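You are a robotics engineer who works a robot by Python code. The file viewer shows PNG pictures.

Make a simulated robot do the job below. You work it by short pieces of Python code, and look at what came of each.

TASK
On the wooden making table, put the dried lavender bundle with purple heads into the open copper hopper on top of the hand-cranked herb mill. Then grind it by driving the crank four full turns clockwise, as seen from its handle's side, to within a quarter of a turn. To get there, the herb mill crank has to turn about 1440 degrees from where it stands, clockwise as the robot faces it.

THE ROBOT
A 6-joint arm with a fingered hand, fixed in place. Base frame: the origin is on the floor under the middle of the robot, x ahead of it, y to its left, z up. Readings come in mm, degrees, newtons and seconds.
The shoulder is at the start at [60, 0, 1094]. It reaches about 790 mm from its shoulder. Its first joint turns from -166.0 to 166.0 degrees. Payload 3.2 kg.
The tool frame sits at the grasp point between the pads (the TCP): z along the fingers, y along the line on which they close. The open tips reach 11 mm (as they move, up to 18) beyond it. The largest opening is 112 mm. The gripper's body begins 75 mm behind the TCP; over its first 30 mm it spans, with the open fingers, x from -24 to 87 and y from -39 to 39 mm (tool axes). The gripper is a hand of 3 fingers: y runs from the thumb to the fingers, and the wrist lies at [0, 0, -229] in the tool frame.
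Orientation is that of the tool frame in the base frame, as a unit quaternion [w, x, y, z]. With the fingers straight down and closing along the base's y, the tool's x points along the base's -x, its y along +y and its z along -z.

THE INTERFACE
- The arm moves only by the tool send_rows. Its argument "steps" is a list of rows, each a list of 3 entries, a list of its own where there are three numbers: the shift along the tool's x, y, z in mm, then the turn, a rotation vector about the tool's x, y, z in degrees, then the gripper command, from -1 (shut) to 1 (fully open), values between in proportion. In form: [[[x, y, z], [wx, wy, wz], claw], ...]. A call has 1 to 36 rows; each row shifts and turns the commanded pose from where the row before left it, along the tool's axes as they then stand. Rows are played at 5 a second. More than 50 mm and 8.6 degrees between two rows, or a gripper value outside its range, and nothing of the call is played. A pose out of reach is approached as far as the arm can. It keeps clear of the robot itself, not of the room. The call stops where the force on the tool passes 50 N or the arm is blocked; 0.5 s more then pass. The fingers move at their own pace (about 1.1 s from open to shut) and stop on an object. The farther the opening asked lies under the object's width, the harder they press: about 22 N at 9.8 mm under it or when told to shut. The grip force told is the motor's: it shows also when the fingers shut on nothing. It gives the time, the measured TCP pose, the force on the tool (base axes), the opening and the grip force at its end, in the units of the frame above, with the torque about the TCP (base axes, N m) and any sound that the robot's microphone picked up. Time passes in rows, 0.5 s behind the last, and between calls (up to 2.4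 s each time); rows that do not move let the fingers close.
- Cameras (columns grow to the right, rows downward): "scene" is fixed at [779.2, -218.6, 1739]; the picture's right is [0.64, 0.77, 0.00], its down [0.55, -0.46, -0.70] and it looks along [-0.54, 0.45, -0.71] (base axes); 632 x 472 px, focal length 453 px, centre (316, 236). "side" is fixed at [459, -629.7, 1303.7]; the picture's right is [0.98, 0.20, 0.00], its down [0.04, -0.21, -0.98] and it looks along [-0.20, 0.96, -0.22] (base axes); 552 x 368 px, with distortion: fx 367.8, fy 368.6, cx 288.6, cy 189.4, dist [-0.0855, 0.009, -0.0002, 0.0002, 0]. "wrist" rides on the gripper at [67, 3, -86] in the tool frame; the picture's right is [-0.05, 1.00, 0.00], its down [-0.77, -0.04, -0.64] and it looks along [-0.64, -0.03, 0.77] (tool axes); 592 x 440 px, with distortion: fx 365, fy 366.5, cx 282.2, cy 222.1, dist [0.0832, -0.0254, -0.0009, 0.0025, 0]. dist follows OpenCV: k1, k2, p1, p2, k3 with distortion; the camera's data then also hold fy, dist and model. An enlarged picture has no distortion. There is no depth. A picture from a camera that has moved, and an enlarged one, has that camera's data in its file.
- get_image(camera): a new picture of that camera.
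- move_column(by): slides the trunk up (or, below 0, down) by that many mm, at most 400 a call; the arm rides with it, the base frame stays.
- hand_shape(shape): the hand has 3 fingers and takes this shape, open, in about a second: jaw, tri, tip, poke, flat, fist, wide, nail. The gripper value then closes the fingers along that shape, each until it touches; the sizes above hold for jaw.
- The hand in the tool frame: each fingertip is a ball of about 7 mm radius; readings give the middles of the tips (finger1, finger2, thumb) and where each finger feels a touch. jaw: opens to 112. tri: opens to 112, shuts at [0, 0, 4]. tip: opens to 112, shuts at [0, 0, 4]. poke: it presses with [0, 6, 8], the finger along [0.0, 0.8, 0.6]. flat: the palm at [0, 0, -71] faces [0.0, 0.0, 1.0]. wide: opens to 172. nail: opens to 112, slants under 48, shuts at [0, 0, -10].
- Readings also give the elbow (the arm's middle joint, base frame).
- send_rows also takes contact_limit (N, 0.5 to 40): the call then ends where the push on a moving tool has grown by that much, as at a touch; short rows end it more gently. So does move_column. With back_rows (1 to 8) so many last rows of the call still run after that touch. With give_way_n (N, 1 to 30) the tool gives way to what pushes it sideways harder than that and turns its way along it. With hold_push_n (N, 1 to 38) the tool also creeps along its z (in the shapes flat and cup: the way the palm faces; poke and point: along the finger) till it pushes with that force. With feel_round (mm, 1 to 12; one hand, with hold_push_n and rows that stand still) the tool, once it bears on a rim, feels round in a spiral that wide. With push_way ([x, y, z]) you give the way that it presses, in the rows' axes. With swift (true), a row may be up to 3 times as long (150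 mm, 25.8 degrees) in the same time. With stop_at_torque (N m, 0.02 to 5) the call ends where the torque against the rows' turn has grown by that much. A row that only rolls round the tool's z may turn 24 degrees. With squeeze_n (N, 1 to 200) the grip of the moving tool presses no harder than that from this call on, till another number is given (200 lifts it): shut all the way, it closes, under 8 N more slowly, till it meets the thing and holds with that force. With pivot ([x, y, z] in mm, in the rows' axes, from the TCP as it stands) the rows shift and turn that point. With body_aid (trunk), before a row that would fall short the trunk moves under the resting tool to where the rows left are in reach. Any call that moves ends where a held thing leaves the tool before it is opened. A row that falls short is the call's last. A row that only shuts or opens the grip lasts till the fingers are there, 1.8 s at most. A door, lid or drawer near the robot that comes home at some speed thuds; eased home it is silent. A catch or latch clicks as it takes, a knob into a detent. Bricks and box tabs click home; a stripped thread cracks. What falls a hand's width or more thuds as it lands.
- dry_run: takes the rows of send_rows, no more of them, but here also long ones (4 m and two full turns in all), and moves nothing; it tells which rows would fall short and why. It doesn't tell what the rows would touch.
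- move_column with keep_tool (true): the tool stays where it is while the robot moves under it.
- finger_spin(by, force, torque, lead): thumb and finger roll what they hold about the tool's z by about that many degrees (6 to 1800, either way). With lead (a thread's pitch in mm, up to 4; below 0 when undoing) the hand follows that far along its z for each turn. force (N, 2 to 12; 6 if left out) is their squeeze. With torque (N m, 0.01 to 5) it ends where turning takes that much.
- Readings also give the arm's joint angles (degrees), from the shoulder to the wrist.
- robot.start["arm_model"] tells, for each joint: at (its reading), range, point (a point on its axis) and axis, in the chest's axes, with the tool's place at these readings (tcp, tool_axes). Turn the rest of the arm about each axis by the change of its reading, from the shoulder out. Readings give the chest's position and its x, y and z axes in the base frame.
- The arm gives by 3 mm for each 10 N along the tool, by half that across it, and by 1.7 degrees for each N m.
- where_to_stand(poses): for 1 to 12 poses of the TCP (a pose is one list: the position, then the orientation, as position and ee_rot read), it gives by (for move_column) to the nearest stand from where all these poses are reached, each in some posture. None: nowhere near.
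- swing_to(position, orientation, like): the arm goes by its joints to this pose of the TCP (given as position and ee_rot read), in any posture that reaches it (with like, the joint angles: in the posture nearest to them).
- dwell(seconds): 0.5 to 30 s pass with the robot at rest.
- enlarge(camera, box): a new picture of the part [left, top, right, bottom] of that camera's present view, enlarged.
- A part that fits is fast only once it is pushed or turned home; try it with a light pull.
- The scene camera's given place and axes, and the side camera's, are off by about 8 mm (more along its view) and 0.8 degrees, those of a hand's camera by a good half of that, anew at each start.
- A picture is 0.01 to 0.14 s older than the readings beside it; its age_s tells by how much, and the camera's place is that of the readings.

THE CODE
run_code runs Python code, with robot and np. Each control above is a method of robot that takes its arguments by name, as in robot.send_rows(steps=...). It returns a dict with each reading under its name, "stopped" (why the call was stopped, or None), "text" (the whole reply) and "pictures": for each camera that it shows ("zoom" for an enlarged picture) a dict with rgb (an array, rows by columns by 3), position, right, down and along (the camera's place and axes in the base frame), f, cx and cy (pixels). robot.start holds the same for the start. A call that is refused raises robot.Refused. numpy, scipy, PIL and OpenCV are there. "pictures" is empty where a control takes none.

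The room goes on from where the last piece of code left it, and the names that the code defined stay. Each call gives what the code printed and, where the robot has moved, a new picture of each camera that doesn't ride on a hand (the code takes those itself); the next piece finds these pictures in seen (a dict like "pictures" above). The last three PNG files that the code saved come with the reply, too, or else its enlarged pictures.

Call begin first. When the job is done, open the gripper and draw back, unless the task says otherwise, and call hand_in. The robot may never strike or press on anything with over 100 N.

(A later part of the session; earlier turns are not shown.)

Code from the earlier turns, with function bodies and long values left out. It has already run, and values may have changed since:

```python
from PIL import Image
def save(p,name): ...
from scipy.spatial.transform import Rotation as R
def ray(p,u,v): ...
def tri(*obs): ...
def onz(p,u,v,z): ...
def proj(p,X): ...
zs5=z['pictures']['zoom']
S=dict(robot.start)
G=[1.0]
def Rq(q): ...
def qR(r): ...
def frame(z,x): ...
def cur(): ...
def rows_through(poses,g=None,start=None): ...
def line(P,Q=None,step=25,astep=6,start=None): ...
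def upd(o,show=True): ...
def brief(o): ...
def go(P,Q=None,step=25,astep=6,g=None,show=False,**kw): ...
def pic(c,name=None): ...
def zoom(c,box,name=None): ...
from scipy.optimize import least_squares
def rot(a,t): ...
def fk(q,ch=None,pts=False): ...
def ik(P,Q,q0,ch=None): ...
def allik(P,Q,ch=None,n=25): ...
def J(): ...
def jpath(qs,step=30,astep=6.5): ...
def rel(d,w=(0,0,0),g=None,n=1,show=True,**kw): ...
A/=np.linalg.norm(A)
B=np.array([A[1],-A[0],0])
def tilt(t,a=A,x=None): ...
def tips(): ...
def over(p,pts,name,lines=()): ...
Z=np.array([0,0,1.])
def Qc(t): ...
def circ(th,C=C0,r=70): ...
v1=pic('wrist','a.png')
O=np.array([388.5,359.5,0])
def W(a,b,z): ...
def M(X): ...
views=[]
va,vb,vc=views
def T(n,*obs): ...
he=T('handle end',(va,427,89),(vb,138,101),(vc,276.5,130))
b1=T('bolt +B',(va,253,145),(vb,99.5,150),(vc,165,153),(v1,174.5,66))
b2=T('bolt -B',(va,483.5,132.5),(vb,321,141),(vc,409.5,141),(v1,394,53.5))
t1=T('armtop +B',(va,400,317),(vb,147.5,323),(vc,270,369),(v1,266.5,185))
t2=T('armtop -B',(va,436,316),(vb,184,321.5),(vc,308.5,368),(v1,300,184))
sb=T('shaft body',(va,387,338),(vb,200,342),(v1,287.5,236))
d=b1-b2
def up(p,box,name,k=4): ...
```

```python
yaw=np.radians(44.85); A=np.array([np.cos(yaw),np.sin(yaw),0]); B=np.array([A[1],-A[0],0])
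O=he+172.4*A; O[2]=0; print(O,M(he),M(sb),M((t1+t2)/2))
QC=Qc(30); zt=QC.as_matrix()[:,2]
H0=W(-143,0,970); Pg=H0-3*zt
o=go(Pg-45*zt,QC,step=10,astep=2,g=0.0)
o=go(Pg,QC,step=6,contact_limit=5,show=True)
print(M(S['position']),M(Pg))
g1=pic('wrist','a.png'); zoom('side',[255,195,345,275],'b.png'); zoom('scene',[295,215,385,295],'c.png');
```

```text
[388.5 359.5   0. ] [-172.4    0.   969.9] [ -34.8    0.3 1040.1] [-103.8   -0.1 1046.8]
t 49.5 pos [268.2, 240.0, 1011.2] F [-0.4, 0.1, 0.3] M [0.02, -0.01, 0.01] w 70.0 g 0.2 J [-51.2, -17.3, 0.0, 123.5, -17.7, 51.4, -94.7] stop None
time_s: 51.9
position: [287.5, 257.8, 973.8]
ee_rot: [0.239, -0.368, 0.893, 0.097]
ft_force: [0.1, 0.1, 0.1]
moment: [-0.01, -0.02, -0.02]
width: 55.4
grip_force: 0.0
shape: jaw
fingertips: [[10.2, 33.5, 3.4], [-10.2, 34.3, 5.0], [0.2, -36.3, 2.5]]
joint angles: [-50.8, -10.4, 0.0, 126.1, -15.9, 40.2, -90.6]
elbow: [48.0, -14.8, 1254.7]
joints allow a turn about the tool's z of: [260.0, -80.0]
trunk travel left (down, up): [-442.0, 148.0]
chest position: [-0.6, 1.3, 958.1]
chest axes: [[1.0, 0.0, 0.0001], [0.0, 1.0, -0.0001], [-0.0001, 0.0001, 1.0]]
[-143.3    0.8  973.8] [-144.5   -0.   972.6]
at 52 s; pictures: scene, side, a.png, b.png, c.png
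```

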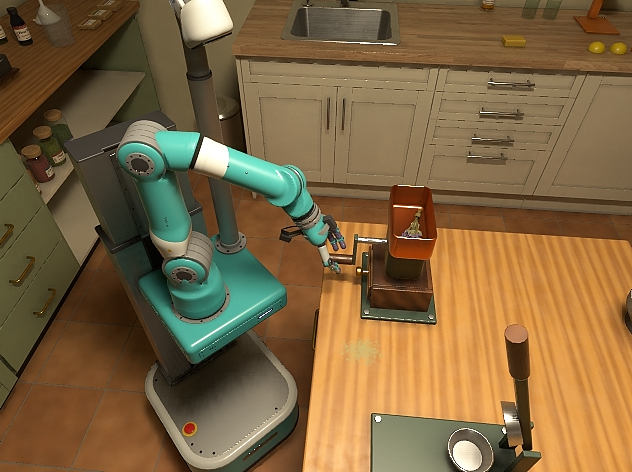

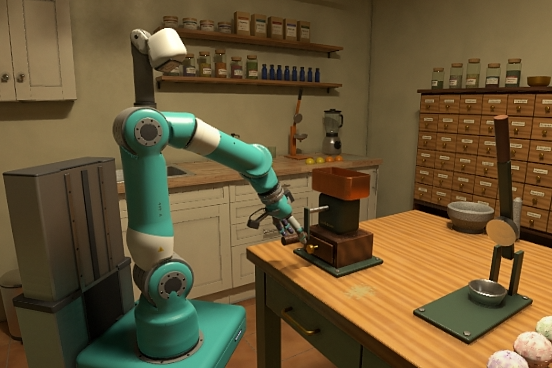

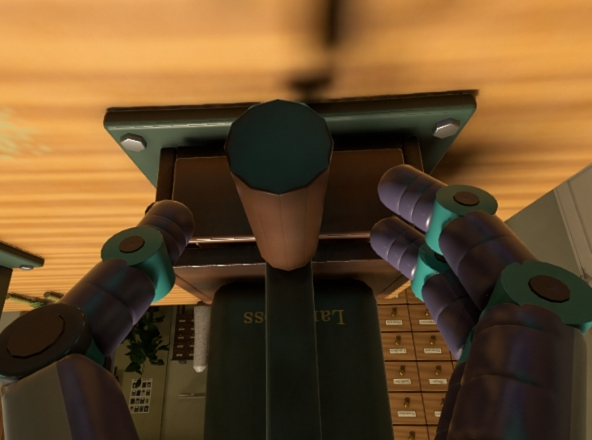

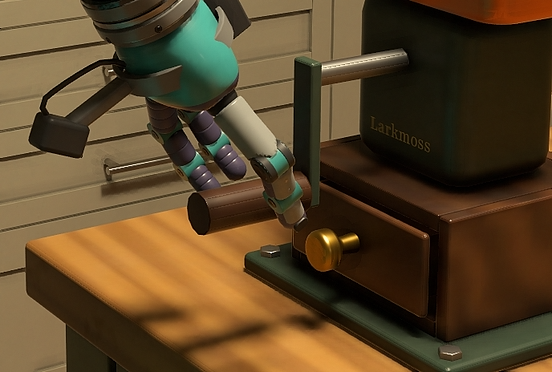

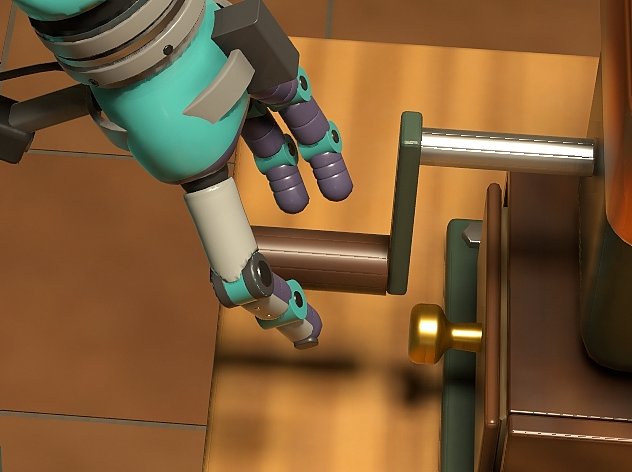

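```python
rel([0,0,0],g=-0.4,show=False,squeeze_n=6)
rel([0,0,0],g=-1,n=6,squeeze_n=6)
p,r=cur()
print([M(p+r.apply(t)) for t in S['fingertips']]); print([M(p+r.apply(t)) if t is not None and not isinstance(t,str) else None for t in S['touch']])
g2=pic('wrist','a.png'); zoom('side',[270,210,330,265],'b.png'); zoom('scene',[310,230,380,285],'c.png');
```

```text
time_s: 55.5
position: [287.4, 257.9, 973.9]
ee_rot: [0.239, -0.368, 0.893, 0.097]
ft_force: [-0.4, -0.2, 0.2]
mean force: [-0.26, -0.04, 0.22]
moment: [0.01, -0.03, 0.03]
width: 18.1
grip_force: 5.7
shape: jaw
fingertips: [[9.4, 17.2, 5.4], [-10.1, 15.4, 5.4], [0.5, -17.4, 3.6]]
touch: [[8.5, 12.6, 4.4], [-8.9, 11.3, 6.1], [2.0, -12.8, 4.7]]
joint angles: [-50.8, -10.4, 0.0, 126.1, -15.9, 40.2, -90.5]
elbow: [48.0, -14.8, 1254.7]
joints allow a turn about the tool's z of: [260.0, -80.0]
trunk travel left (down, up): [-442.0, 148.0]
chest position: [-0.6, 1.3, 958.1]
chest axes: [[1.0, 0.0, 0.0001], [0.0, 1.0, -0.0001], [-0.0001, 0.0001, 1.0]]
[array([-148.8,  -16.5,  964.5]), array([-131.9,  -14.7,  974.2]), array([-142. ,   18.1,  970.6])]
[array([-148.5,  -11.9,  965.8]), array([-132.6,  -10.6,  973. ]), array([-142.7,   13.5,  968.9])]
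at 56 s; pictures: scene, side, a.png, b.png, c.png
```

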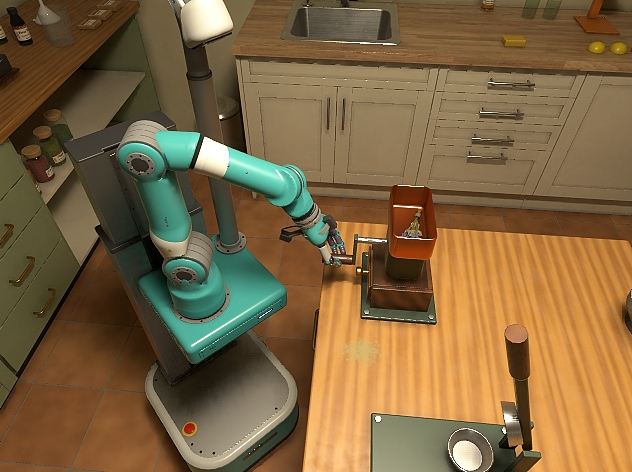

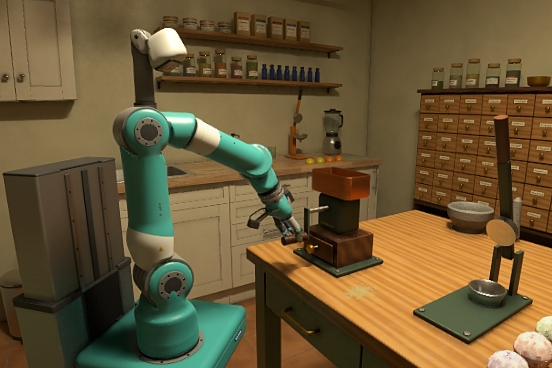

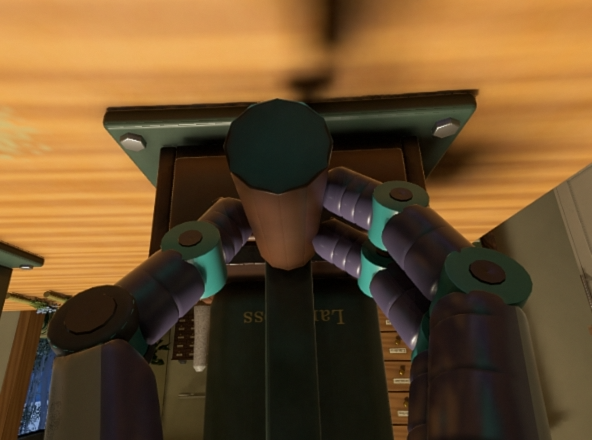

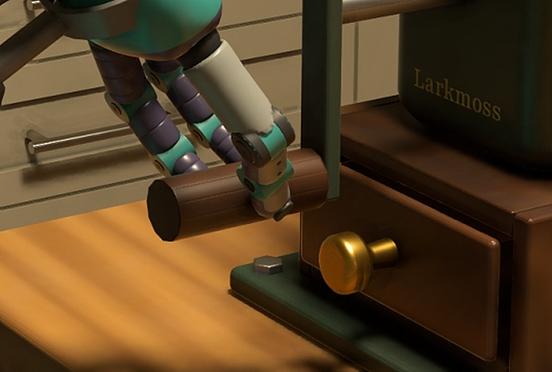

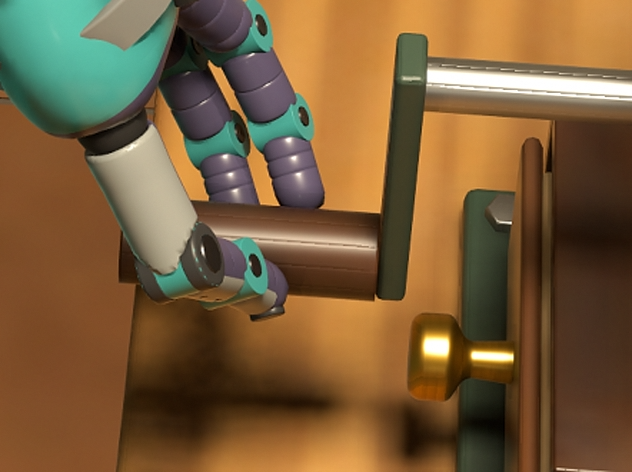

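```python
def onB(p,u,v,b=0):
    o,d=ray(p,u,v); s=(b-(o-O)@B)/(d@B); return M(o+s*d)
im=zs5['rgb'].astype(float).sum(2)
for x in (262,300,325): print(x,[int(v) for v in im[64:114,x]])
for x in (150,190): print(x,[int(v) for v in im[196:262,x]])
for uv in [(262,95.5),(325,83.5),(150,231),(190,222.5),(129,236)]: print(uv,onB(zs5,*uv,9))
up(zs5,(100,60,360,270),'a.png',4)
rel([0,0,0],g=-0.45,show=False)
p,r=cur(); rel(r.inv().apply([0,0,-2]),show=False)
rel([0,0,0],g=-1,n=6,squeeze_n=20)
p,r=cur()
print(M(p),[M(p+r.apply(t)) for t in S['fingertips']]); print([M(p+r.apply(t)) if t is not None and not isinstance(t,str) else None for t in S['touch']])
```

```text
262 [196, 196, 199, 204, 203, 203, 206, 202, 199, 205, 209, 209, 212, 209, 212, 210, 237, 274, 286, 240, 276, 359, 464, 611, 667, 363, 684, 413, 363, 290, 248, 224, 214, 208, 169, 202, 195, 173, 160, 150, 144, 113, 166, 336, 295, 280, 286, 279, 281, 284]
300 [51, 54, 51, 54, 51, 51, 53, 50, 53, 50, 53, 17, 177, 279, 317, 405, 535, 600, 531, 661, 447, 342, 284, 239, 205, 186, 180, 142, 191, 157, 130, 122, 112, 100, 105, 111, 44, 46, 48, 54, 51, 51, 48, 51, 51, 48, 51, 52, 52, 54]
325 [38, 41, 38, 38, 34, 36, 40, 9, 152, 195, 227, 297, 425, 388, 328, 445, 267, 238, 193, 165, 138, 130, 113, 61, 108, 87, 60, 53, 47, 42, 61, 37, 33, 38, 39, 40, 38, 43, 40, 41, 41, 41, 45, 46, 44, 44, 42, 44, 50, 46]
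150 [250, 272, 287, 303, 310, 314, 314, 319, 327, 334, 176, 142, 309, 341, 180, 205, 205, 216, 221, 232, 243, 289, 322, 275, 350, 331, 321, 299, 267, 242, 214, 203, 144, 192, 189, 140, 136, 129, 125, 115, 109, 109, 110, 110, 72, 102, 103, 88, 86, 85, 87, 88, 85, 103, 79, 110, 136, 160, 329, 361, 336, 337, 334, 336, 343, 350]
190 [355, 223, 142, 229, 400, 216, 193, 227, 231, 235, 247, 253, 269, 330, 269, 328, 320, 309, 292, 270, 242, 222, 212, 164, 184, 205, 148, 144, 137, 129, 123, 114, 108, 108, 111, 73, 98, 107, 82, 82, 71, 72, 67, 65, 77, 77, 85, 105, 135, 305, 325, 300, 306, 312, 320, 328, 327, 321, 327, 328, 327, 334, 333, 334, 332, 334]
(262, 95.5) [ -89.2    9.  1040.3]
(325, 83.5) [ -43.8    9.  1040.4]
(150, 231) [-164.7    9.   974.8]
(190, 222.5) [-138.     9.   974.4]
(129, 236) [-178.3    9.   974.7]
time_s: 59.2
position: [286.7, 258.9, 971.4]
ee_rot: [0.239, -0.368, 0.893, 0.098]
ft_force: [0.2, 0.9, 0.2]
mean force: [0.42, 0.47, 0.14]
moment: [0.0, -0.02, 0.0]
width: 18.6
grip_force: 20.5
shape: jaw
fingertips: [[10.3, 16.2, 4.5], [-9.9, 14.7, 4.2], [0.0, -15.6, 2.8]]
touch: [[8.8, 11.7, 2.9], [-8.9, 11.9, 4.6], [0.1, -12.1, 3.3]]
joint angles: [-50.8, -10.2, 0.0, 126.5, -15.8, 39.4, -90.3]
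elbow: [49.4, -13.2, 1254.2]
joints allow a turn about the tool's z of: [260.0, -80.0]
trunk travel left (down, up): [-442.0, 148.0]
chest position: [-0.4, 1.4, 958.1]
chest axes: [[1.0, -0.0001, -0.0001], [0.0001, 1.0, -0.0002], [0.0001, 0.0002, 1.0]]
[-143.1   -0.5  971.4] [array([-149.8,  -16.7,  962.3]), array([-132.4,  -15.2,  972.7]), array([-141.7,   15.1,  969. ])]
[array([-149.3,  -12.2,  964.5]), array([-133.1,  -12.4,  971.8]), array([-141.6,   11.6,  968.5])]
at 59 s; pictures: scene, side, a.png
```

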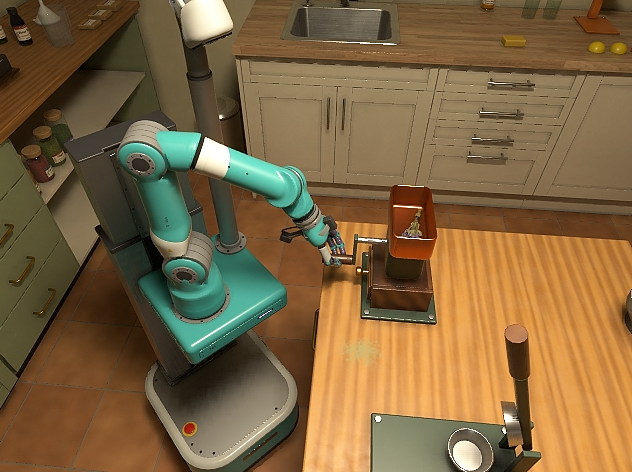

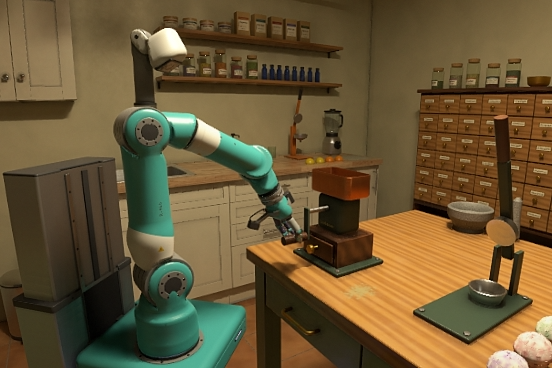

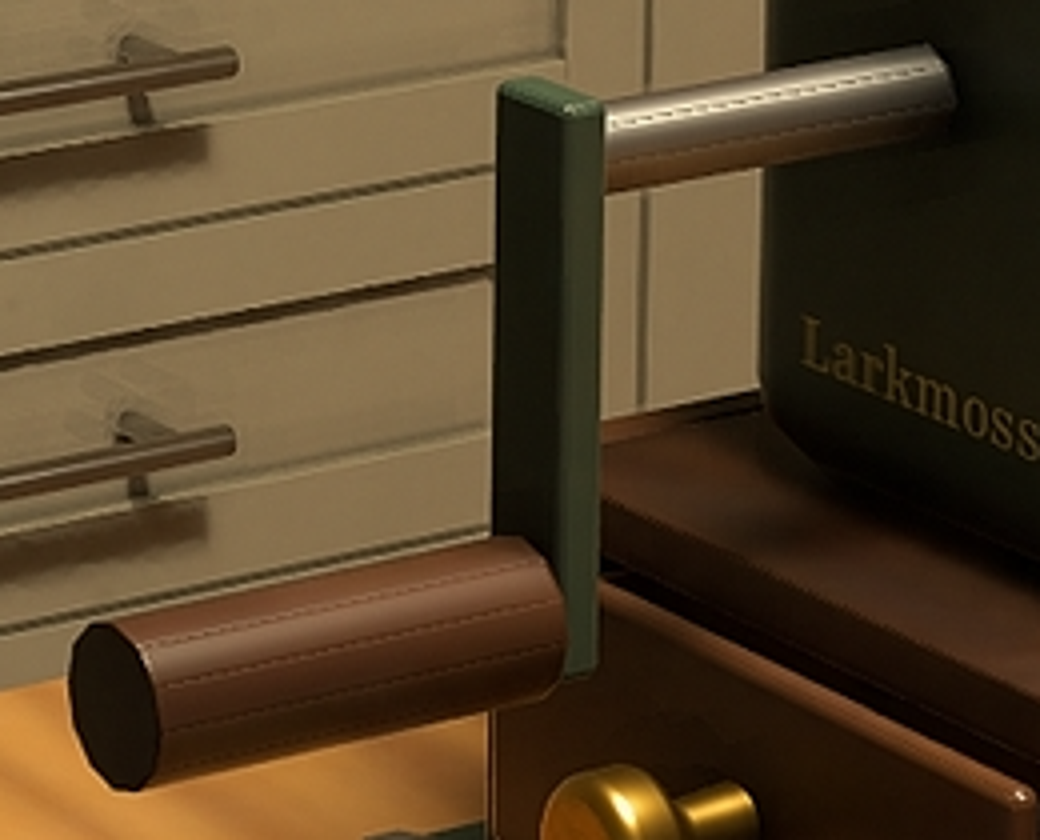

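```python
Rg=cur()[1]; P0=cur()[0]; RAD=66.3; TH=[0.0]; LOG=[]
def off(th,r=None): r=RAD if r is None else r; th=np.radians(th); return r*(-np.sin(th)*B-np.cos(th)*Z)
def crank(dth,step=5,still=2,**kw):
    n=int(np.ceil(abs(dth)/step)); ths=TH[0]+dth*np.arange(n+1)/n
    rows=[[[float(v) for v in Rg.inv().apply(off(b)-off(a))],[0.,0.,0.],-1.0] for a,b in zip(ths[:-1],ths[1:])]+[[[0.,0.,0.],[0.,0.,0.],-1.0]]*still
    o=upd(robot.send_rows(steps=rows,**kw),False)
    if not o['stopped']: TH[0]+=dth
    th=np.radians(TH[0]); er=-np.sin(th)*B-np.cos(th)*Z; et=-np.cos(th)*B+np.sin(th)*Z
    F=np.array(o.get('mean force',o['ft_force'])); dp=np.array(o['position'])-(P0-off(0)+off(TH[0]))
    print(f"th {TH[0]:.0f} F rad {F@er:.1f} tan {F@et:.1f} ax {F@A:.1f} | dp rad {dp@er:.1f} tan {dp@et:.1f} ax {dp@A:.1f} | w {o['width']} g {o['grip_force']} touch {o.get('touch')} tips {o['fingertips']} stop {o['stopped']}", [l for l in o['text'].split('\n') if 'sound' in l or 'heard' in l or 'short' in l])
    LOG.append((TH[0],o)); return o
for i in range(3):
    o=crank(30,step=4,contact_limit=30)
    if o['stopped'] or np.linalg.norm(o['ft_force'])>25: break
print(o['text'])
pic('wrist','a.png'); zoom('side',[255,175,355,265],'b.png'); zoom('scene',[295,185,445,295],'c.png');
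```

```text
th 30 F rad -5.6 tan -4.6 ax 3.7 | dp rad -2.1 tan -0.4 ax -0.4 | w 18.0 g 20.4 touch [[10.0, 10.1, 3.5], [-8.2, 8.4, 6.5], [0.8, -14.3, 4.8]] tips [[9.6, 14.1, 4.4], [-10.0, 11.1, 3.2], [-0.1, -18.5, 4.8]] stop None []
th 30 F rad -6.7 tan -3.2 ax -1.6 | dp rad -13.5 tan 32.2 ax -1.4 | w 17.1 g 4.7 touch [None, None, [3.7, -15.0, 10.0]] tips [[10.4, 10.6, 3.4], [-10.0, 11.1, 3.2], [-0.7, -15.2, 3.6]] stop stopped in row 10: the held thing left the tool; the commanded pose is now the measured one []
time_s: 64.0
position: [247.4, 296.4, 1008.1]
ee_rot: [0.241, -0.367, 0.893, 0.094]
ft_force: [2.4, -2.5, 2.3]
mean force: [3.17, -5.52, 4.19]
moment: [-0.05, -0.04, -0.01]
width: 17.1
grip_force: 4.7
shape: jaw
fingertips: [[10.4, 10.6, 3.4], [-10.0, 11.1, 3.2], [-0.7, -15.2, 3.6]]
touch: [-, -, [3.7, -15.0, 10.0]]
joint angles: [-64.4, -9.7, 0.0, 118.1, -28.3, 51.5, -75.8]
elbow: [51.6, -15.5, 1256.1]
joints allow a turn about the tool's z of: [240.0, -90.0]
trunk travel left (down, up): [-442.0, 148.0]
chest position: [0.7, -0.5, 958.0]
chest axes: [[1.0, 0.0007, -0.0001], [-0.0007, 1.0, 0.0003], [0.0001, -0.0003, 1.0]]
stopped in row 10: the held thing left the tool; the commanded pose is now the measured one
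at 65 s; pictures: scene, side, a.png, b.png, c.png
```

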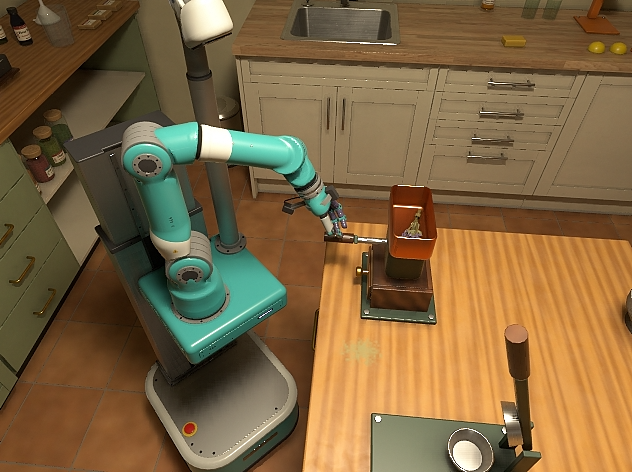

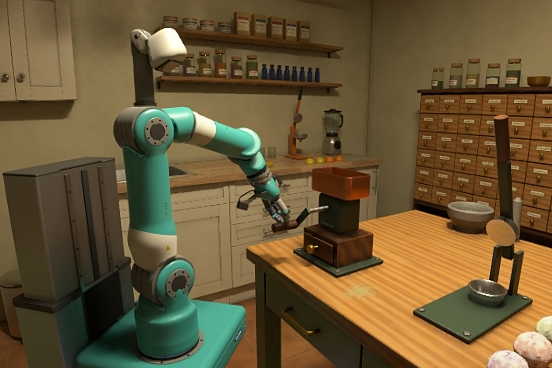

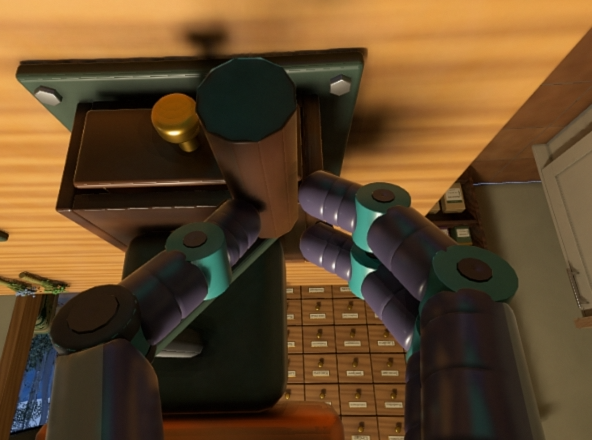

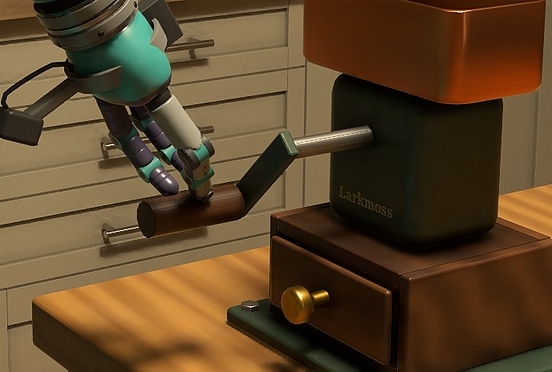

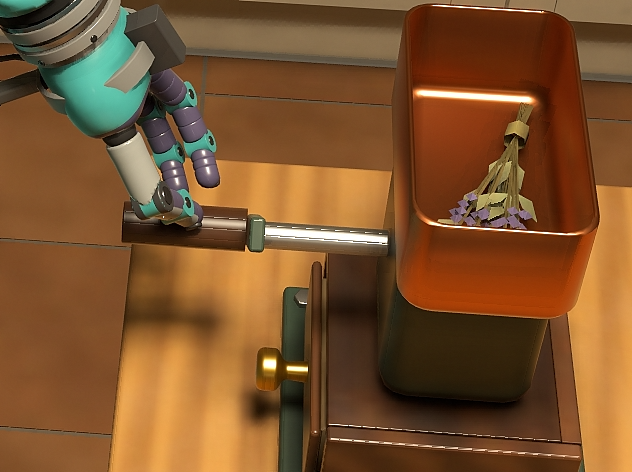

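```python
rel([0,0,0],g=0.0,show=False); rel([0,0,-15],n=3,show=True)
zh=zoom('wrist',[160,0,340,135],'a.png'); wh=pic('wrist')
up(g1,(205,85,355,205),'b.png',4)
zs10=zoom('side',[260,190,350,250],'c.png')
print(M(S['position']))
```

```text
time_s: 68.7
position: [241.9, 292.6, 1021.4]
ee_rot: [0.24, -0.367, 0.893, 0.095]
ft_force: [-0.4, -0.6, 0.1]
moment: [0.0, 0.01, 0.0]
width: 56.3
grip_force: 0.1
shape: jaw
fingertips: [[11.0, 34.4, 4.9], [-9.8, 34.2, 5.3], [-0.2, -35.3, 4.2]]
joint angles: [-64.9, -11.5, 0.0, 116.9, -28.7, 55.1, -77.3]
elbow: [48.6, -21.8, 1252.8]
joints allow a turn about the tool's z of: [250.0, -90.0]
trunk travel left (down, up): [-442.0, 148.0]
chest position: [0.6, -0.2, 958.1]
chest axes: [[1.0, -0.0001, 0.0001], [0.0001, 1.0, 0.0001], [-0.0001, -0.0001, 1.0]]
[-151.1  -56.  1021.4]
at 69 s; pictures: scene, side, a.png, b.png, c.png
```

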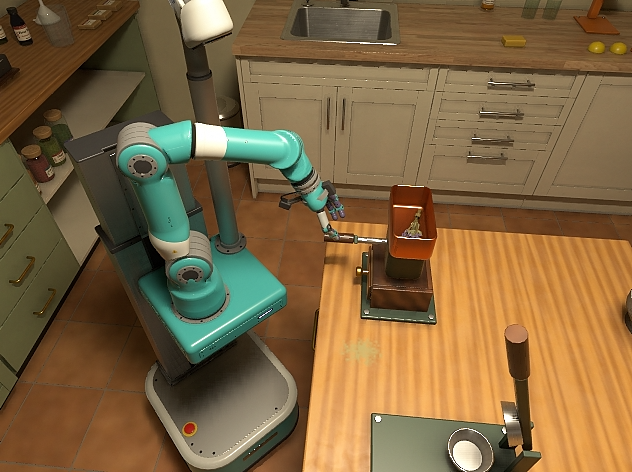

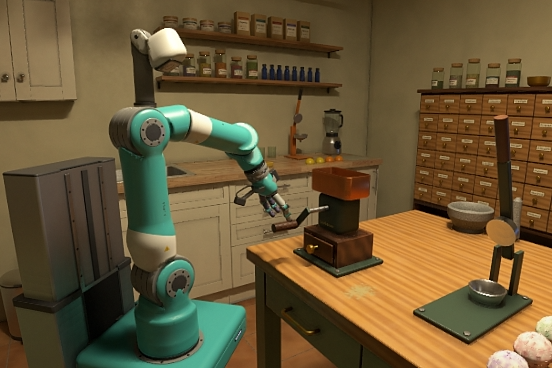

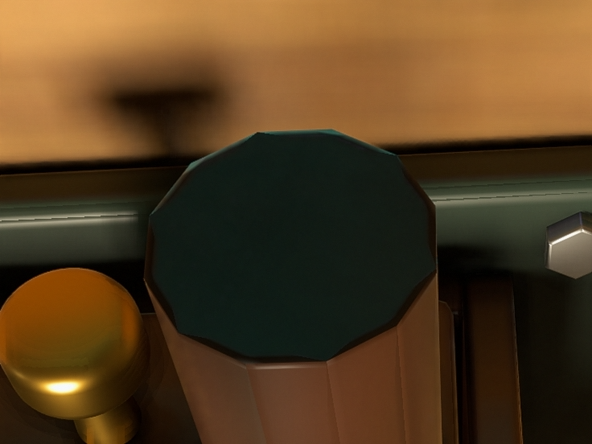

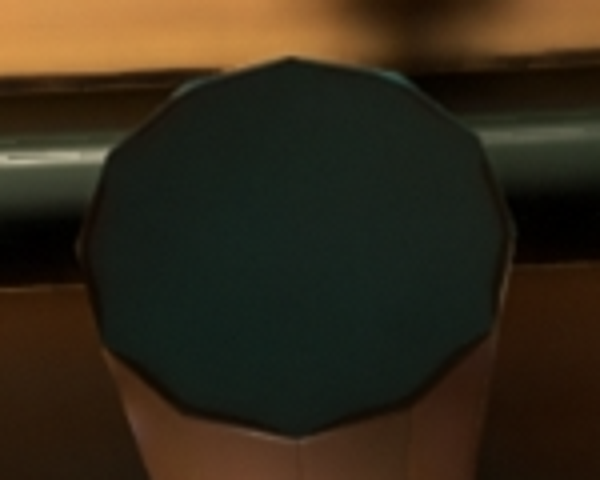

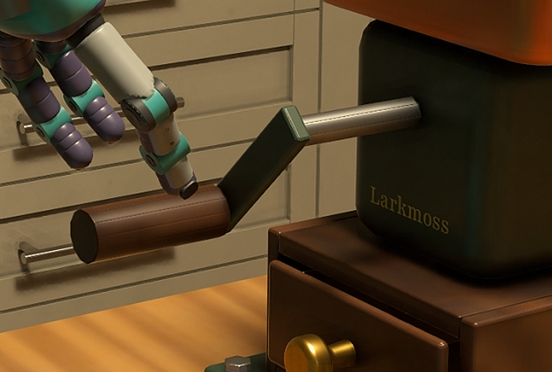

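```python
def onA(p,u,v,a):
    o,d=ray(p,u,v); s=(a-(o-O)@A)/(d@A); X=o+s*d-O; return np.array([X@B,X[2]])
def poly(p,pts,a=-172.4):
    P=np.array([onA(p,u,v,a) for u,v in pts]); 
    s=least_squares(lambda c:np.linalg.norm(P-c[:2],axis=1)-c[2],np.r_[P.mean(0),12]).x
    ang=np.degrees(np.arctan2(-(P[:,0]-s[0]),-(P[:,1]-s[1])))
    print(s,np.round(ang%30,1)); return s
s0=poly(g1,[(205+u/4-.375,85+v/4-.375) for u,v in [(292,57),(398,75),(480,137),(515,232),(498,333),(412,410),(297,437),(182,413),(103,345),(78,248),(106,150)]])
s1=poly(zh,[(258,132),(332,129),(397,154),(436,208),(437,272),(396,328),(327,362),(247,363),(176,333),(145,276),(150,214),(192,163)])
d=s1[:2]-s0[:2]; print(d)
for r in (65,66.3,68,70): print(r, 2*np.degrees(np.arcsin(np.linalg.norm(d)/2/r)))
print('from chord direction',2*np.degrees(np.arctan2(d[1],-d[0])))
```

```text
[  0.3 969.8  12.7] [0.  0.1 0.2 1.  0.6 0.8 0.6 1.1 0.1 0.1 0.6]
[-47.  989.5  12.5] [15.7 15.5 15.1 16.7 17.4 16.8 15.9 15.7 16.6 16.7 16.8 15.9]
[-47.3  19.6]
65 46.43627897458054
66.3 45.47413852721407
68 44.276195192535965
70 42.947311881733086
from chord direction 45.069489656323434
at 69 s; pictures: none, as the robot has not moved
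```

```python
RAD=66.0; ZC=967.8+RAD; AG=-144
def Qs(psi,t=30): return R.from_rotvec(A*np.radians(psi))*Qc(t)
def hp(th): return W(AG,0,ZC)+off(th,RAD)
def gp(th,psi,t=30,depth=3.0):
    Q=Qs(psi,t); return hp(th)-depth*Q.as_matrix()[:,2],Q
for ch in (958,900,850):
 for t in (30,20,10):
  q=J(); qs=[];es=[]
  for k in range(4):
    th0=45+90*k
    for psi in np.arange(45,-46,-15):
        q,e=ik(*gp(th0,psi,t),q,ch); qs.append(q);es.append(e)
    for s in np.arange(15,91,15):
        q,e=ik(*gp(th0+s,-45+s,t),q,ch); qs.append(q);es.append(e)
  qs=np.array(qs); print(ch,t,'min',qs.min(0),'max',qs.max(0),'err',round(max(es),1),'maxstep',np.abs(np.diff(qs,axis=0)).max(0))
```

```text
958 30 min [ -88.1  -13.7   99.3  -84.1   39.1 -166.8] max [ -8.8   7.9 131.6  49.5 102.2 -58. ] err 0.0 maxstep [17.3  7.4  5.1 32.8 14.3 29.2]
958 20 min [ -85.4   -6.6   88.1  -84.6   55.1 -162.8] max [-10.9  13.2 122.   35.8 114.4 -69.8] err 0.0 maxstep [15.9  7.2  5.4 24.5 12.8 22.2]
958 10 min [ -82.4    1.    76.4  -88.9   70.9 -161.5] max [-13.5  19.1 112.3  24.3 129.1 -80. ] err 0.0 maxstep [14.4  6.8  5.8 19.6 11.9 17.9]
900 30 min [ -88.1  -13.6   83.5  -89.2   54.7 -158.7] max [ -8.8   4.1 122.4  38.9 113.  -71.9] err 0.0 maxstep [17.3  6.3  6.4 26.3 12.3 21.2]
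900 20 min [ -85.4   -6.6   70.4  -93.8   70.6 -157.7] max [-10.9  10.4 112.8  27.8 128.1 -83.2] err 0.0 maxstep [15.9  6.1  7.1 21.6 11.2 16.8]
900 10 min [ -82.4    0.9   55.4 -106.    86.5 -159. ] max [-13.5  18.8 102.9  17.6 148.4 -93.8] err 0.0 maxstep [14.4  5.8  8.  21.1 10.5 14.1]
850 30 min [ -88.1  -13.6   66.   -96.1   67.4 -153. ] max [ -8.8   5.  112.8  31.5 123.7 -83.5] err 0.0 maxstep [17.3  5.2  7.9 23.5 10.8 15.8]
850 20 min [ -85.4   -6.3   48.  -107.4   83.7 -154.3] max [-10.9  14.  103.   21.8 143.3 -95.2] err 0.0 maxstep [15.9  5.   9.4 22.4  9.7 12.9]
850 10 min [ -82.8    1.7   33.9 -124.4  100.4 -165.9] max [ -13.5   20.3   92.9   12.2  164.  -106.8] err 12.1 maxstep [14.5  4.7 13.3 34.5 18.9 15.3]
at 69 s; pictures: none, as the robot has not moved
```

```python
o=upd(robot.move_column(by=-45,keep_tool=True),False); brief(o); print(S['chest position'])
TL=25
CMD=[cur()]
def run(poses,g,still=0,check=True,**kw):
    rows=rows_through(poses,g=g,start=CMD[0])+[[[0.,0.,0.],[0.,0.,0.],float(g)]]*still
    G[0]=g
    if check:
        d=robot.dry_run(steps=rows)['text']
        if 'every row is in reach' not in d: raise RuntimeError(d)
    o=upd(robot.send_rows(steps=rows,**kw),False)
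    if o['stopped']: CMD[0]=cur()
    elif poses: CMD[0]=(np.array(poses[-1][0]),poses[-1][1])
    return o
def resid():
    p,r=cur(); d=p-CMD[0][0]; w=np.degrees((r*CMD[0][1].inv()).as_rotvec())
    return np.array([d@A,d@B,d[2]]).round(1),np.array([w@A,w@B,w[2]]).round(1)
TH[0]=45.5
o=run(line(*gp(TH[0],0,TL),step=6,astep=2,start=CMD[0]),0.0,contact_limit=6); brief(o); print(resid())
if not o['stopped']:
    o=run([gp(TH[0],psi,TL) for psi in np.linspace(0,-45,10)[1:]],0.0,contact_limit=6); brief(o); print(resid())
w=pic('wrist','a.png'); zoom('side',[235,175,355,265],'b.png'); zoom('scene',[270,175,410,285],'c.png');
```

```text
t 70.0 pos [241.5, 292.6, 1021.4] F [-0.2, 0.7, 0.0] M [-0.02, 0.01, 0.01] w 56.3 g 0.1 J [-65.0, -12.0, 0.0, 108.0, -30.5, 66.1, -83.4] stop None
[-0.2, -0.2, 916.0]
t 71.7 pos [251.9, 289.7, 988.8] F [-0.9, 0.1, 0.7] M [0.0, 0.02, -0.03] w 56.3 g 0.1 J [-60.8, -8.4, 0.0, 109.5, -25.6, 64.4, -88.0] stop None
(array([-0.8,  0.2, -1.5]), array([ 0.1,  0. , -0.2]))
t 74.0 pos [251.1, 292.0, 988.7] F [0.4, 0.9, -0.1] M [0.0, 0.0, 0.07] w 56.3 g 0.1 J [-86.7, 7.8, 0.0, 104.9, -80.1, 98.2, -74.3] stop None
(array([ 0.2, -0.1, -0.8]), array([ 0. , -0. , -0.1]))
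at 74 s; pictures: scene, side, a.png, b.png, c.png
```

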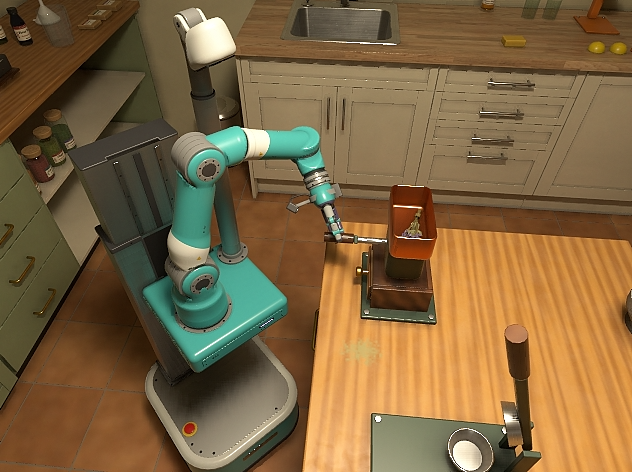

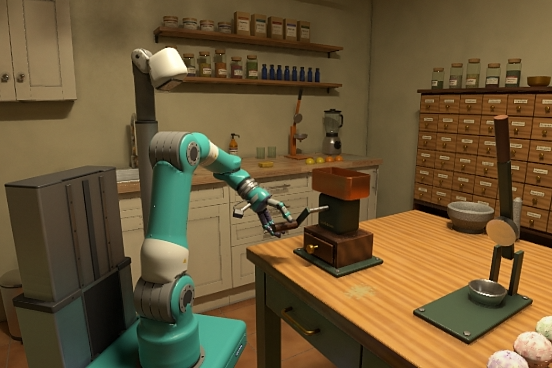

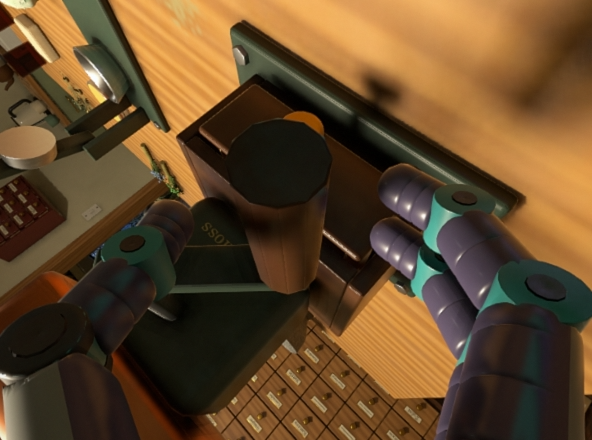

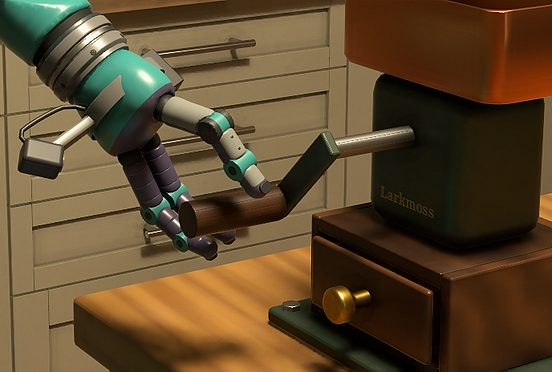

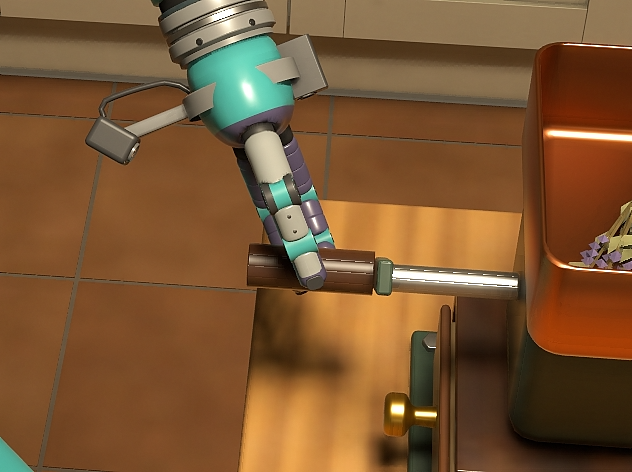

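```python
def rep(o,tag=''):
    th=np.radians(TH[0]); er=-np.sin(th)*B-np.cos(th)*Z; et=-np.cos(th)*B+np.sin(th)*Z
    F=np.array(o.get('mean force',o['ft_force'])); dp=np.array(o['position'])-CMD[0][0]
    print(f"{tag} th {TH[0]:.1f} F r {F@er:.1f} t {F@et:.1f} a {F@A:.1f} | dp r {dp@er:.1f} t {dp@et:.1f} a {dp@A:.1f} | w {o['width']} g {o['grip_force']} touch {o.get('touch')} stop {o['stopped']}", [l for l in o['text'].split('\n') if 'sound' in l or 'heard' in l or 'short' in l or 'microphone' in l])
def held(o): return (not o['stopped']) and o['grip_force']>12 and 15<o['width']<26 and o.get('touch') is not None and sum(t is not None for t in o['touch'])>=2
def close():
    run([],-0.42,still=1,check=False,squeeze_n=22)
    o=run([],-1.0,still=4,check=False,squeeze_n=22); rep(o,'grip'); return o
PS=[-45.0]
def stroke(d,step=5):
    n=int(np.ceil(d/step-1e-6))
    o=run([gp(TH[0]+s,PS[0]+s,TL) for s in np.linspace(0,d,n+1)[1:]],-1.0,still=2,contact_limit=30)
    if not o['stopped']: TH[0]+=d; PS[0]+=d
    rep(o,'turn'); return o
o=close()
for i in range(3):
    if not held(o) or np.linalg.norm(o['ft_force'])>22: break
    o=stroke(30)
print(o['text'])
w=pic('wrist','a.png'); zoom('side',[255,155,375,255],'b.png'); zoom('scene',[300,165,440,275],'c.png');
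```

```text
grip th 45.5 F r -1.0 t -0.8 a 0.3 | dp r -0.3 t -2.4 a 0.8 | w 19.7 g 22.3 touch [[9.6, 10.8, 1.9], [-9.8, 13.2, 3.5], [-0.3, -10.3, 2.6]] stop None []
turn th 75.5 F r 0.4 t -3.8 a -1.8 | dp r -0.7 t -0.9 a -0.0 | w 19.5 g 22.3 touch [[9.8, 10.7, 3.0], [-10.2, 13.3, 3.8], [0.8, -11.4, 1.9]] stop None []
turn th 105.5 F r -0.2 t -3.6 a 1.2 | dp r 0.4 t -0.1 a 0.3 | w 19.4 g 22.1 touch [[8.1, 11.4, 1.6], [-10.1, 12.0, 3.9], [0.2, -10.9, 2.3]] stop None []
turn th 135.5 F r 4.6 t -3.6 a 1.4 | dp r 0.4 t -2.0 a -0.5 | w 19.4 g 22.1 touch [[8.9, 11.1, 2.4], [-9.9, 13.5, 4.3], [-0.2, -10.3, 1.4]] stop None []
time_s: 83.2
position: [252.7, 289.3, 1081.7]
ee_rot: [0.042, -0.27, 0.864, 0.424]
ft_force: [-2.5, 5.7, 0.4]
mean force: [-3.15, 5.1, 0.74]
moment: [0.03, 0.01, -0.05]
width: 19.4
grip_force: 22.1
shape: jaw
fingertips: [[9.7, 15.0, 3.8], [-9.9, 17.0, 3.3], [-0.4, -14.5, 2.6]]
touch: [[8.9, 11.1, 2.4], [-9.9, 13.5, 4.3], [-0.2, -10.3, 1.4]]
joint angles: [-26.8, -7.8, 0.0, 102.1, 23.7, 89.8, -133.1]
elbow: [55.6, -2.3, 1216.8]
joints allow a turn about the tool's z of: [300.0, -40.0]
trunk travel left (down, up): [-397.0, 193.0]
chest position: [-0.1, 1.8, 917.7]
chest axes: [[1.0, 0.0003, 0.0005], [-0.0003, 1.0, -0.0008], [-0.0005, 0.0008, 1.0]]
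at 83 s; pictures: scene, side, a.png, b.png, c.png
```

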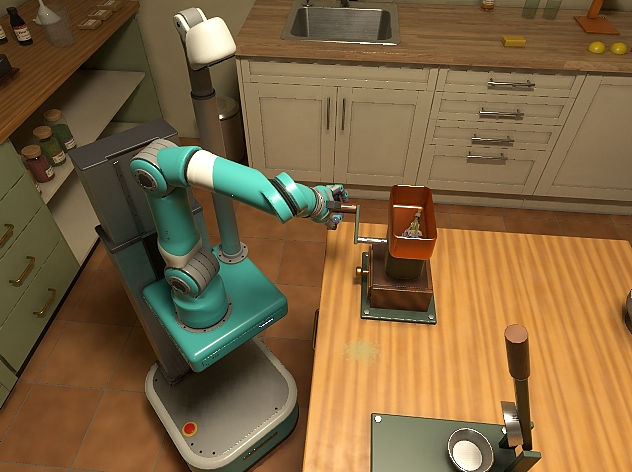

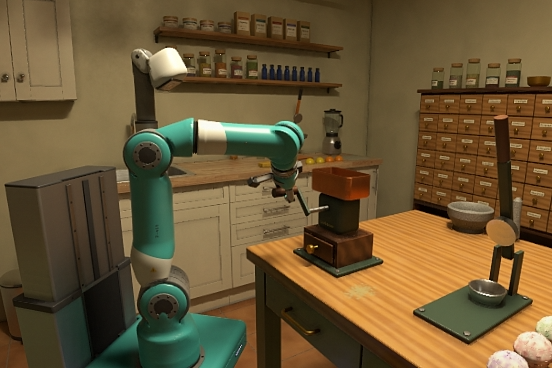

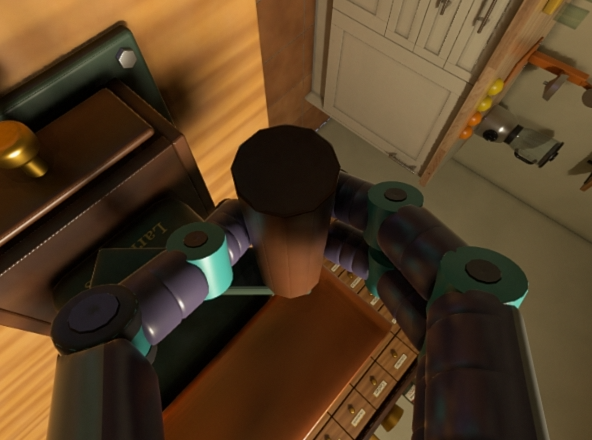

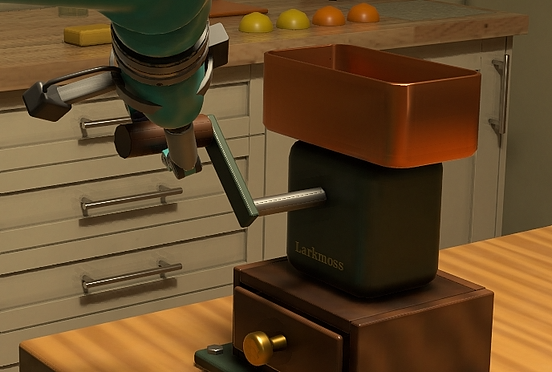

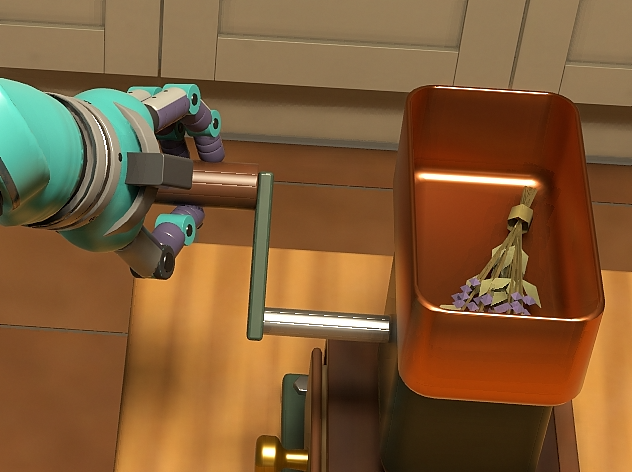

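```python
def regrip(psi0=-45.0):
    o=run([],0.0,still=1,check=False)
    o=run([],0.0,still=2,check=False)
    if o['width']<45: raise RuntimeError('not open')
    n=int(np.ceil(abs(PS[0]-psi0)/6))
    o=run([gp(TH[0],psi,TL) for psi in np.linspace(PS[0],psi0,n+1)[1:]],0.0,still=1,contact_limit=8)
    if o['stopped']: print(o['text']); raise RuntimeError('stopped')
    PS[0]=psi0; print('back',resid(),o['joint angles'],o.get('touch'))
    return o
regrip(); w=pic('wrist','a.png')
print('expected end centre px',proj(w,hp(TH[0])+(-172.4-AG)*A))
o=close()
for i in range(3):
    if not held(o) or np.linalg.norm(o['ft_force'])>22: break
    o=stroke(30)
print(o['joint angles'])
zoom('side',[255,155,375,255],'b.png'); zoom('scene',[300,165,440,275],'c.png');
```

```text
back (array([-0.6, -0.9, -0.3]), array([-0. ,  0.1, -0. ])) [-86.9, 6.1, 0.0, 86.5, -88.7, 116.6, -98.6] None
expected end centre px [277.4 150. ]
grip th 135.5 F r -0.7 t 0.7 a 0.2 | dp r -0.0 t -1.3 a -0.9 | w 17.4 g 21.7 touch [[8.7, 11.3, 2.8], [-10.4, 12.4, 4.3], [-0.5, -12.1, 3.6]] stop None []
turn th 165.5 F r -2.8 t -2.8 a -2.7 | dp r -0.6 t -2.5 a -0.7 | w 17.7 g 21.6 touch [[8.5, 11.3, 2.5], [-9.7, 12.9, 3.9], [0.3, -10.9, 2.1]] stop None []
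turn th 195.5 F r -4.5 t -3.0 a -1.1 | dp r -1.9 t -1.2 a -0.1 | w 17.7 g 21.8 touch [[9.2, 12.1, 3.1], [-9.7, 13.2, 3.5], [0.7, -11.0, 1.8]] stop None []
turn th 225.5 F r -3.4 t -1.8 a -0.6 | dp r -0.9 t -1.4 a -0.4 | w 17.8 g 22.4 touch [[9.1, 11.4, 2.0], [-9.3, 11.6, 4.4], [-0.6, -11.2, 1.8]] stop None []
[-9.8, 0.3, 0.0, 93.6, 15.9, 107.5, -151.4]
at 99 s; pictures: scene, side, a.png, b.png, c.png
```

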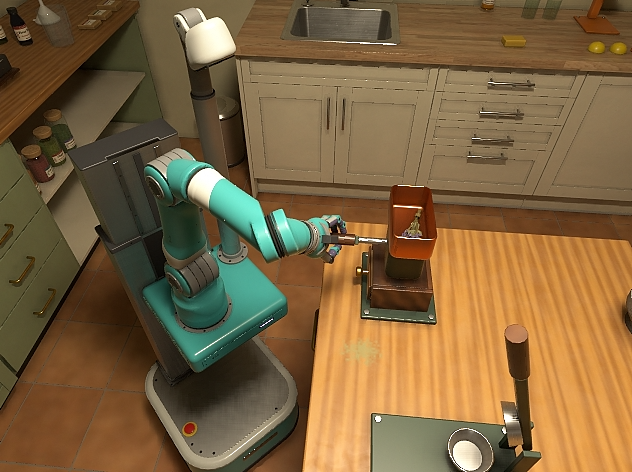

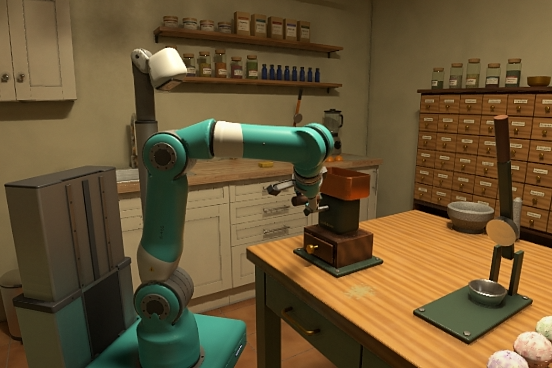

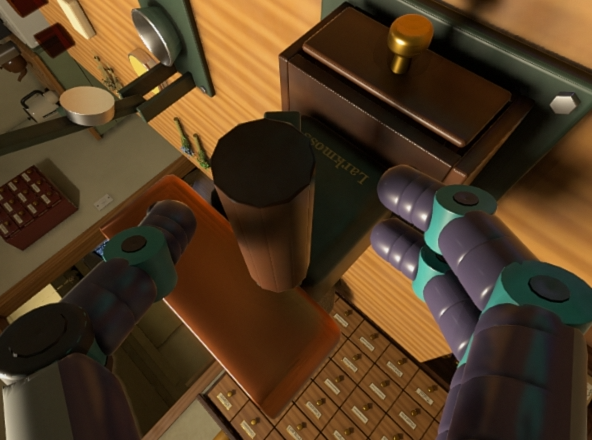

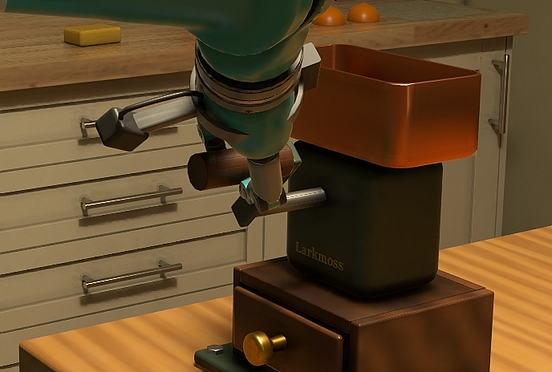

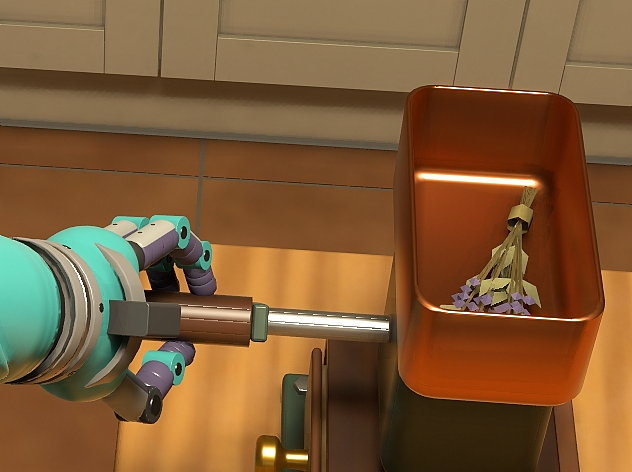

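```python
def quarter(d=90,name=None,parts=2):
    regrip()
    if name: pic('wrist',name)
    o=close()
    for i in range(parts):
        if not held(o) or np.linalg.norm(o['ft_force'])>22: raise RuntimeError('check hold')
        o=stroke(d/parts)
    if not held(o): raise RuntimeError('check hold')
    return o
o=quarter(name='a.png',parts=3); print(o['joint angles'])
o=quarter(name='b.png',parts=3); print(o['joint angles'])
zoom('scene',[300,165,450,295],'c.png');
```

```text
back (array([-1.4, -1.7,  0.4]), array([0. , 0.4, 0.4])) [-72.1, -4.7, 0.0, 98.8, -80.7, 98.7, -98.1] None
grip th 225.5 F r 0.4 t 0.3 a 0.1 | dp r 0.4 t -1.0 a -1.3 | w 19.5 g 22.0 touch [[8.6, 8.5, 3.7], [-8.1, 9.9, 3.5], [0.5, -13.9, 3.5]] stop None []
turn th 255.5 F r -1.3 t -0.6 a -0.4 | dp r 0.7 t -0.8 a -0.3 | w 19.4 g 22.0 touch [[9.0, 9.7, 2.6], [-8.0, 10.0, 4.4], [-0.4, -14.4, 1.6]] stop None []
turn th 285.5 F r -3.2 t -1.4 a -0.1 | dp r -2.1 t -1.0 a -0.2 | w 19.5 g 21.7 touch [[8.7, 9.4, 1.5], [-9.6, 10.5, 4.4], [-0.1, -13.2, 2.5]] stop None []
turn th 315.5 F r -3.3 t -1.0 a 0.4 | dp r -1.5 t -1.1 a 1.2 | w 19.2 g 21.8 touch [[9.0, 9.4, 2.1], [-10.4, 11.1, 4.0], [0.1, -12.6, 2.0]] stop None []
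[-9.8, 2.2, 0.0, 111.6, 25.6, 90.7, -159.7]
back (array([ 0.8, -1.2,  1.4]), array([-0.3,  0.3,  0.3])) [-72.3, -2.0, 0.0, 116.7, -78.6, 83.0, -74.9] None
grip th 315.5 F r 0.5 t -0.5 a 0.4 | dp r -1.0 t 0.5 a 1.5 | w 19.4 g 22.0 touch [[9.3, 11.1, 3.3], [-8.7, 10.8, 4.9], [-0.6, -11.9, 3.5]] stop None []
turn th 345.5 F r 0.3 t -2.1 a 1.7 | dp r -0.7 t 0.1 a 1.1 | w 19.3 g 22.2 touch [[8.6, 10.9, 3.2], [-9.6, 11.3, 4.3], [-0.3, -13.6, 3.2]] stop None []
turn th 375.5 F r -0.3 t -2.0 a 0.6 | dp r 0.2 t 1.7 a 0.5 | w 19.3 g 22.0 touch [[9.4, 11.4, 2.8], [-9.4, 10.9, 5.1], [0.1, -13.1, 3.2]] stop None []
turn th 405.5 F r -2.0 t -1.9 a 3.8 | dp r -1.8 t 1.3 a -0.9 | w 19.7 g 22.2 touch [[9.9, 10.9, 3.1], [-8.0, 10.7, 3.9], [0.2, -12.6, 2.7]] stop None []
[-27.3, -5.8, 0.0, 120.2, 35.5, 73.7, -143.7]
at 128 s; pictures: scene, side, a.png, b.png, c.png
```

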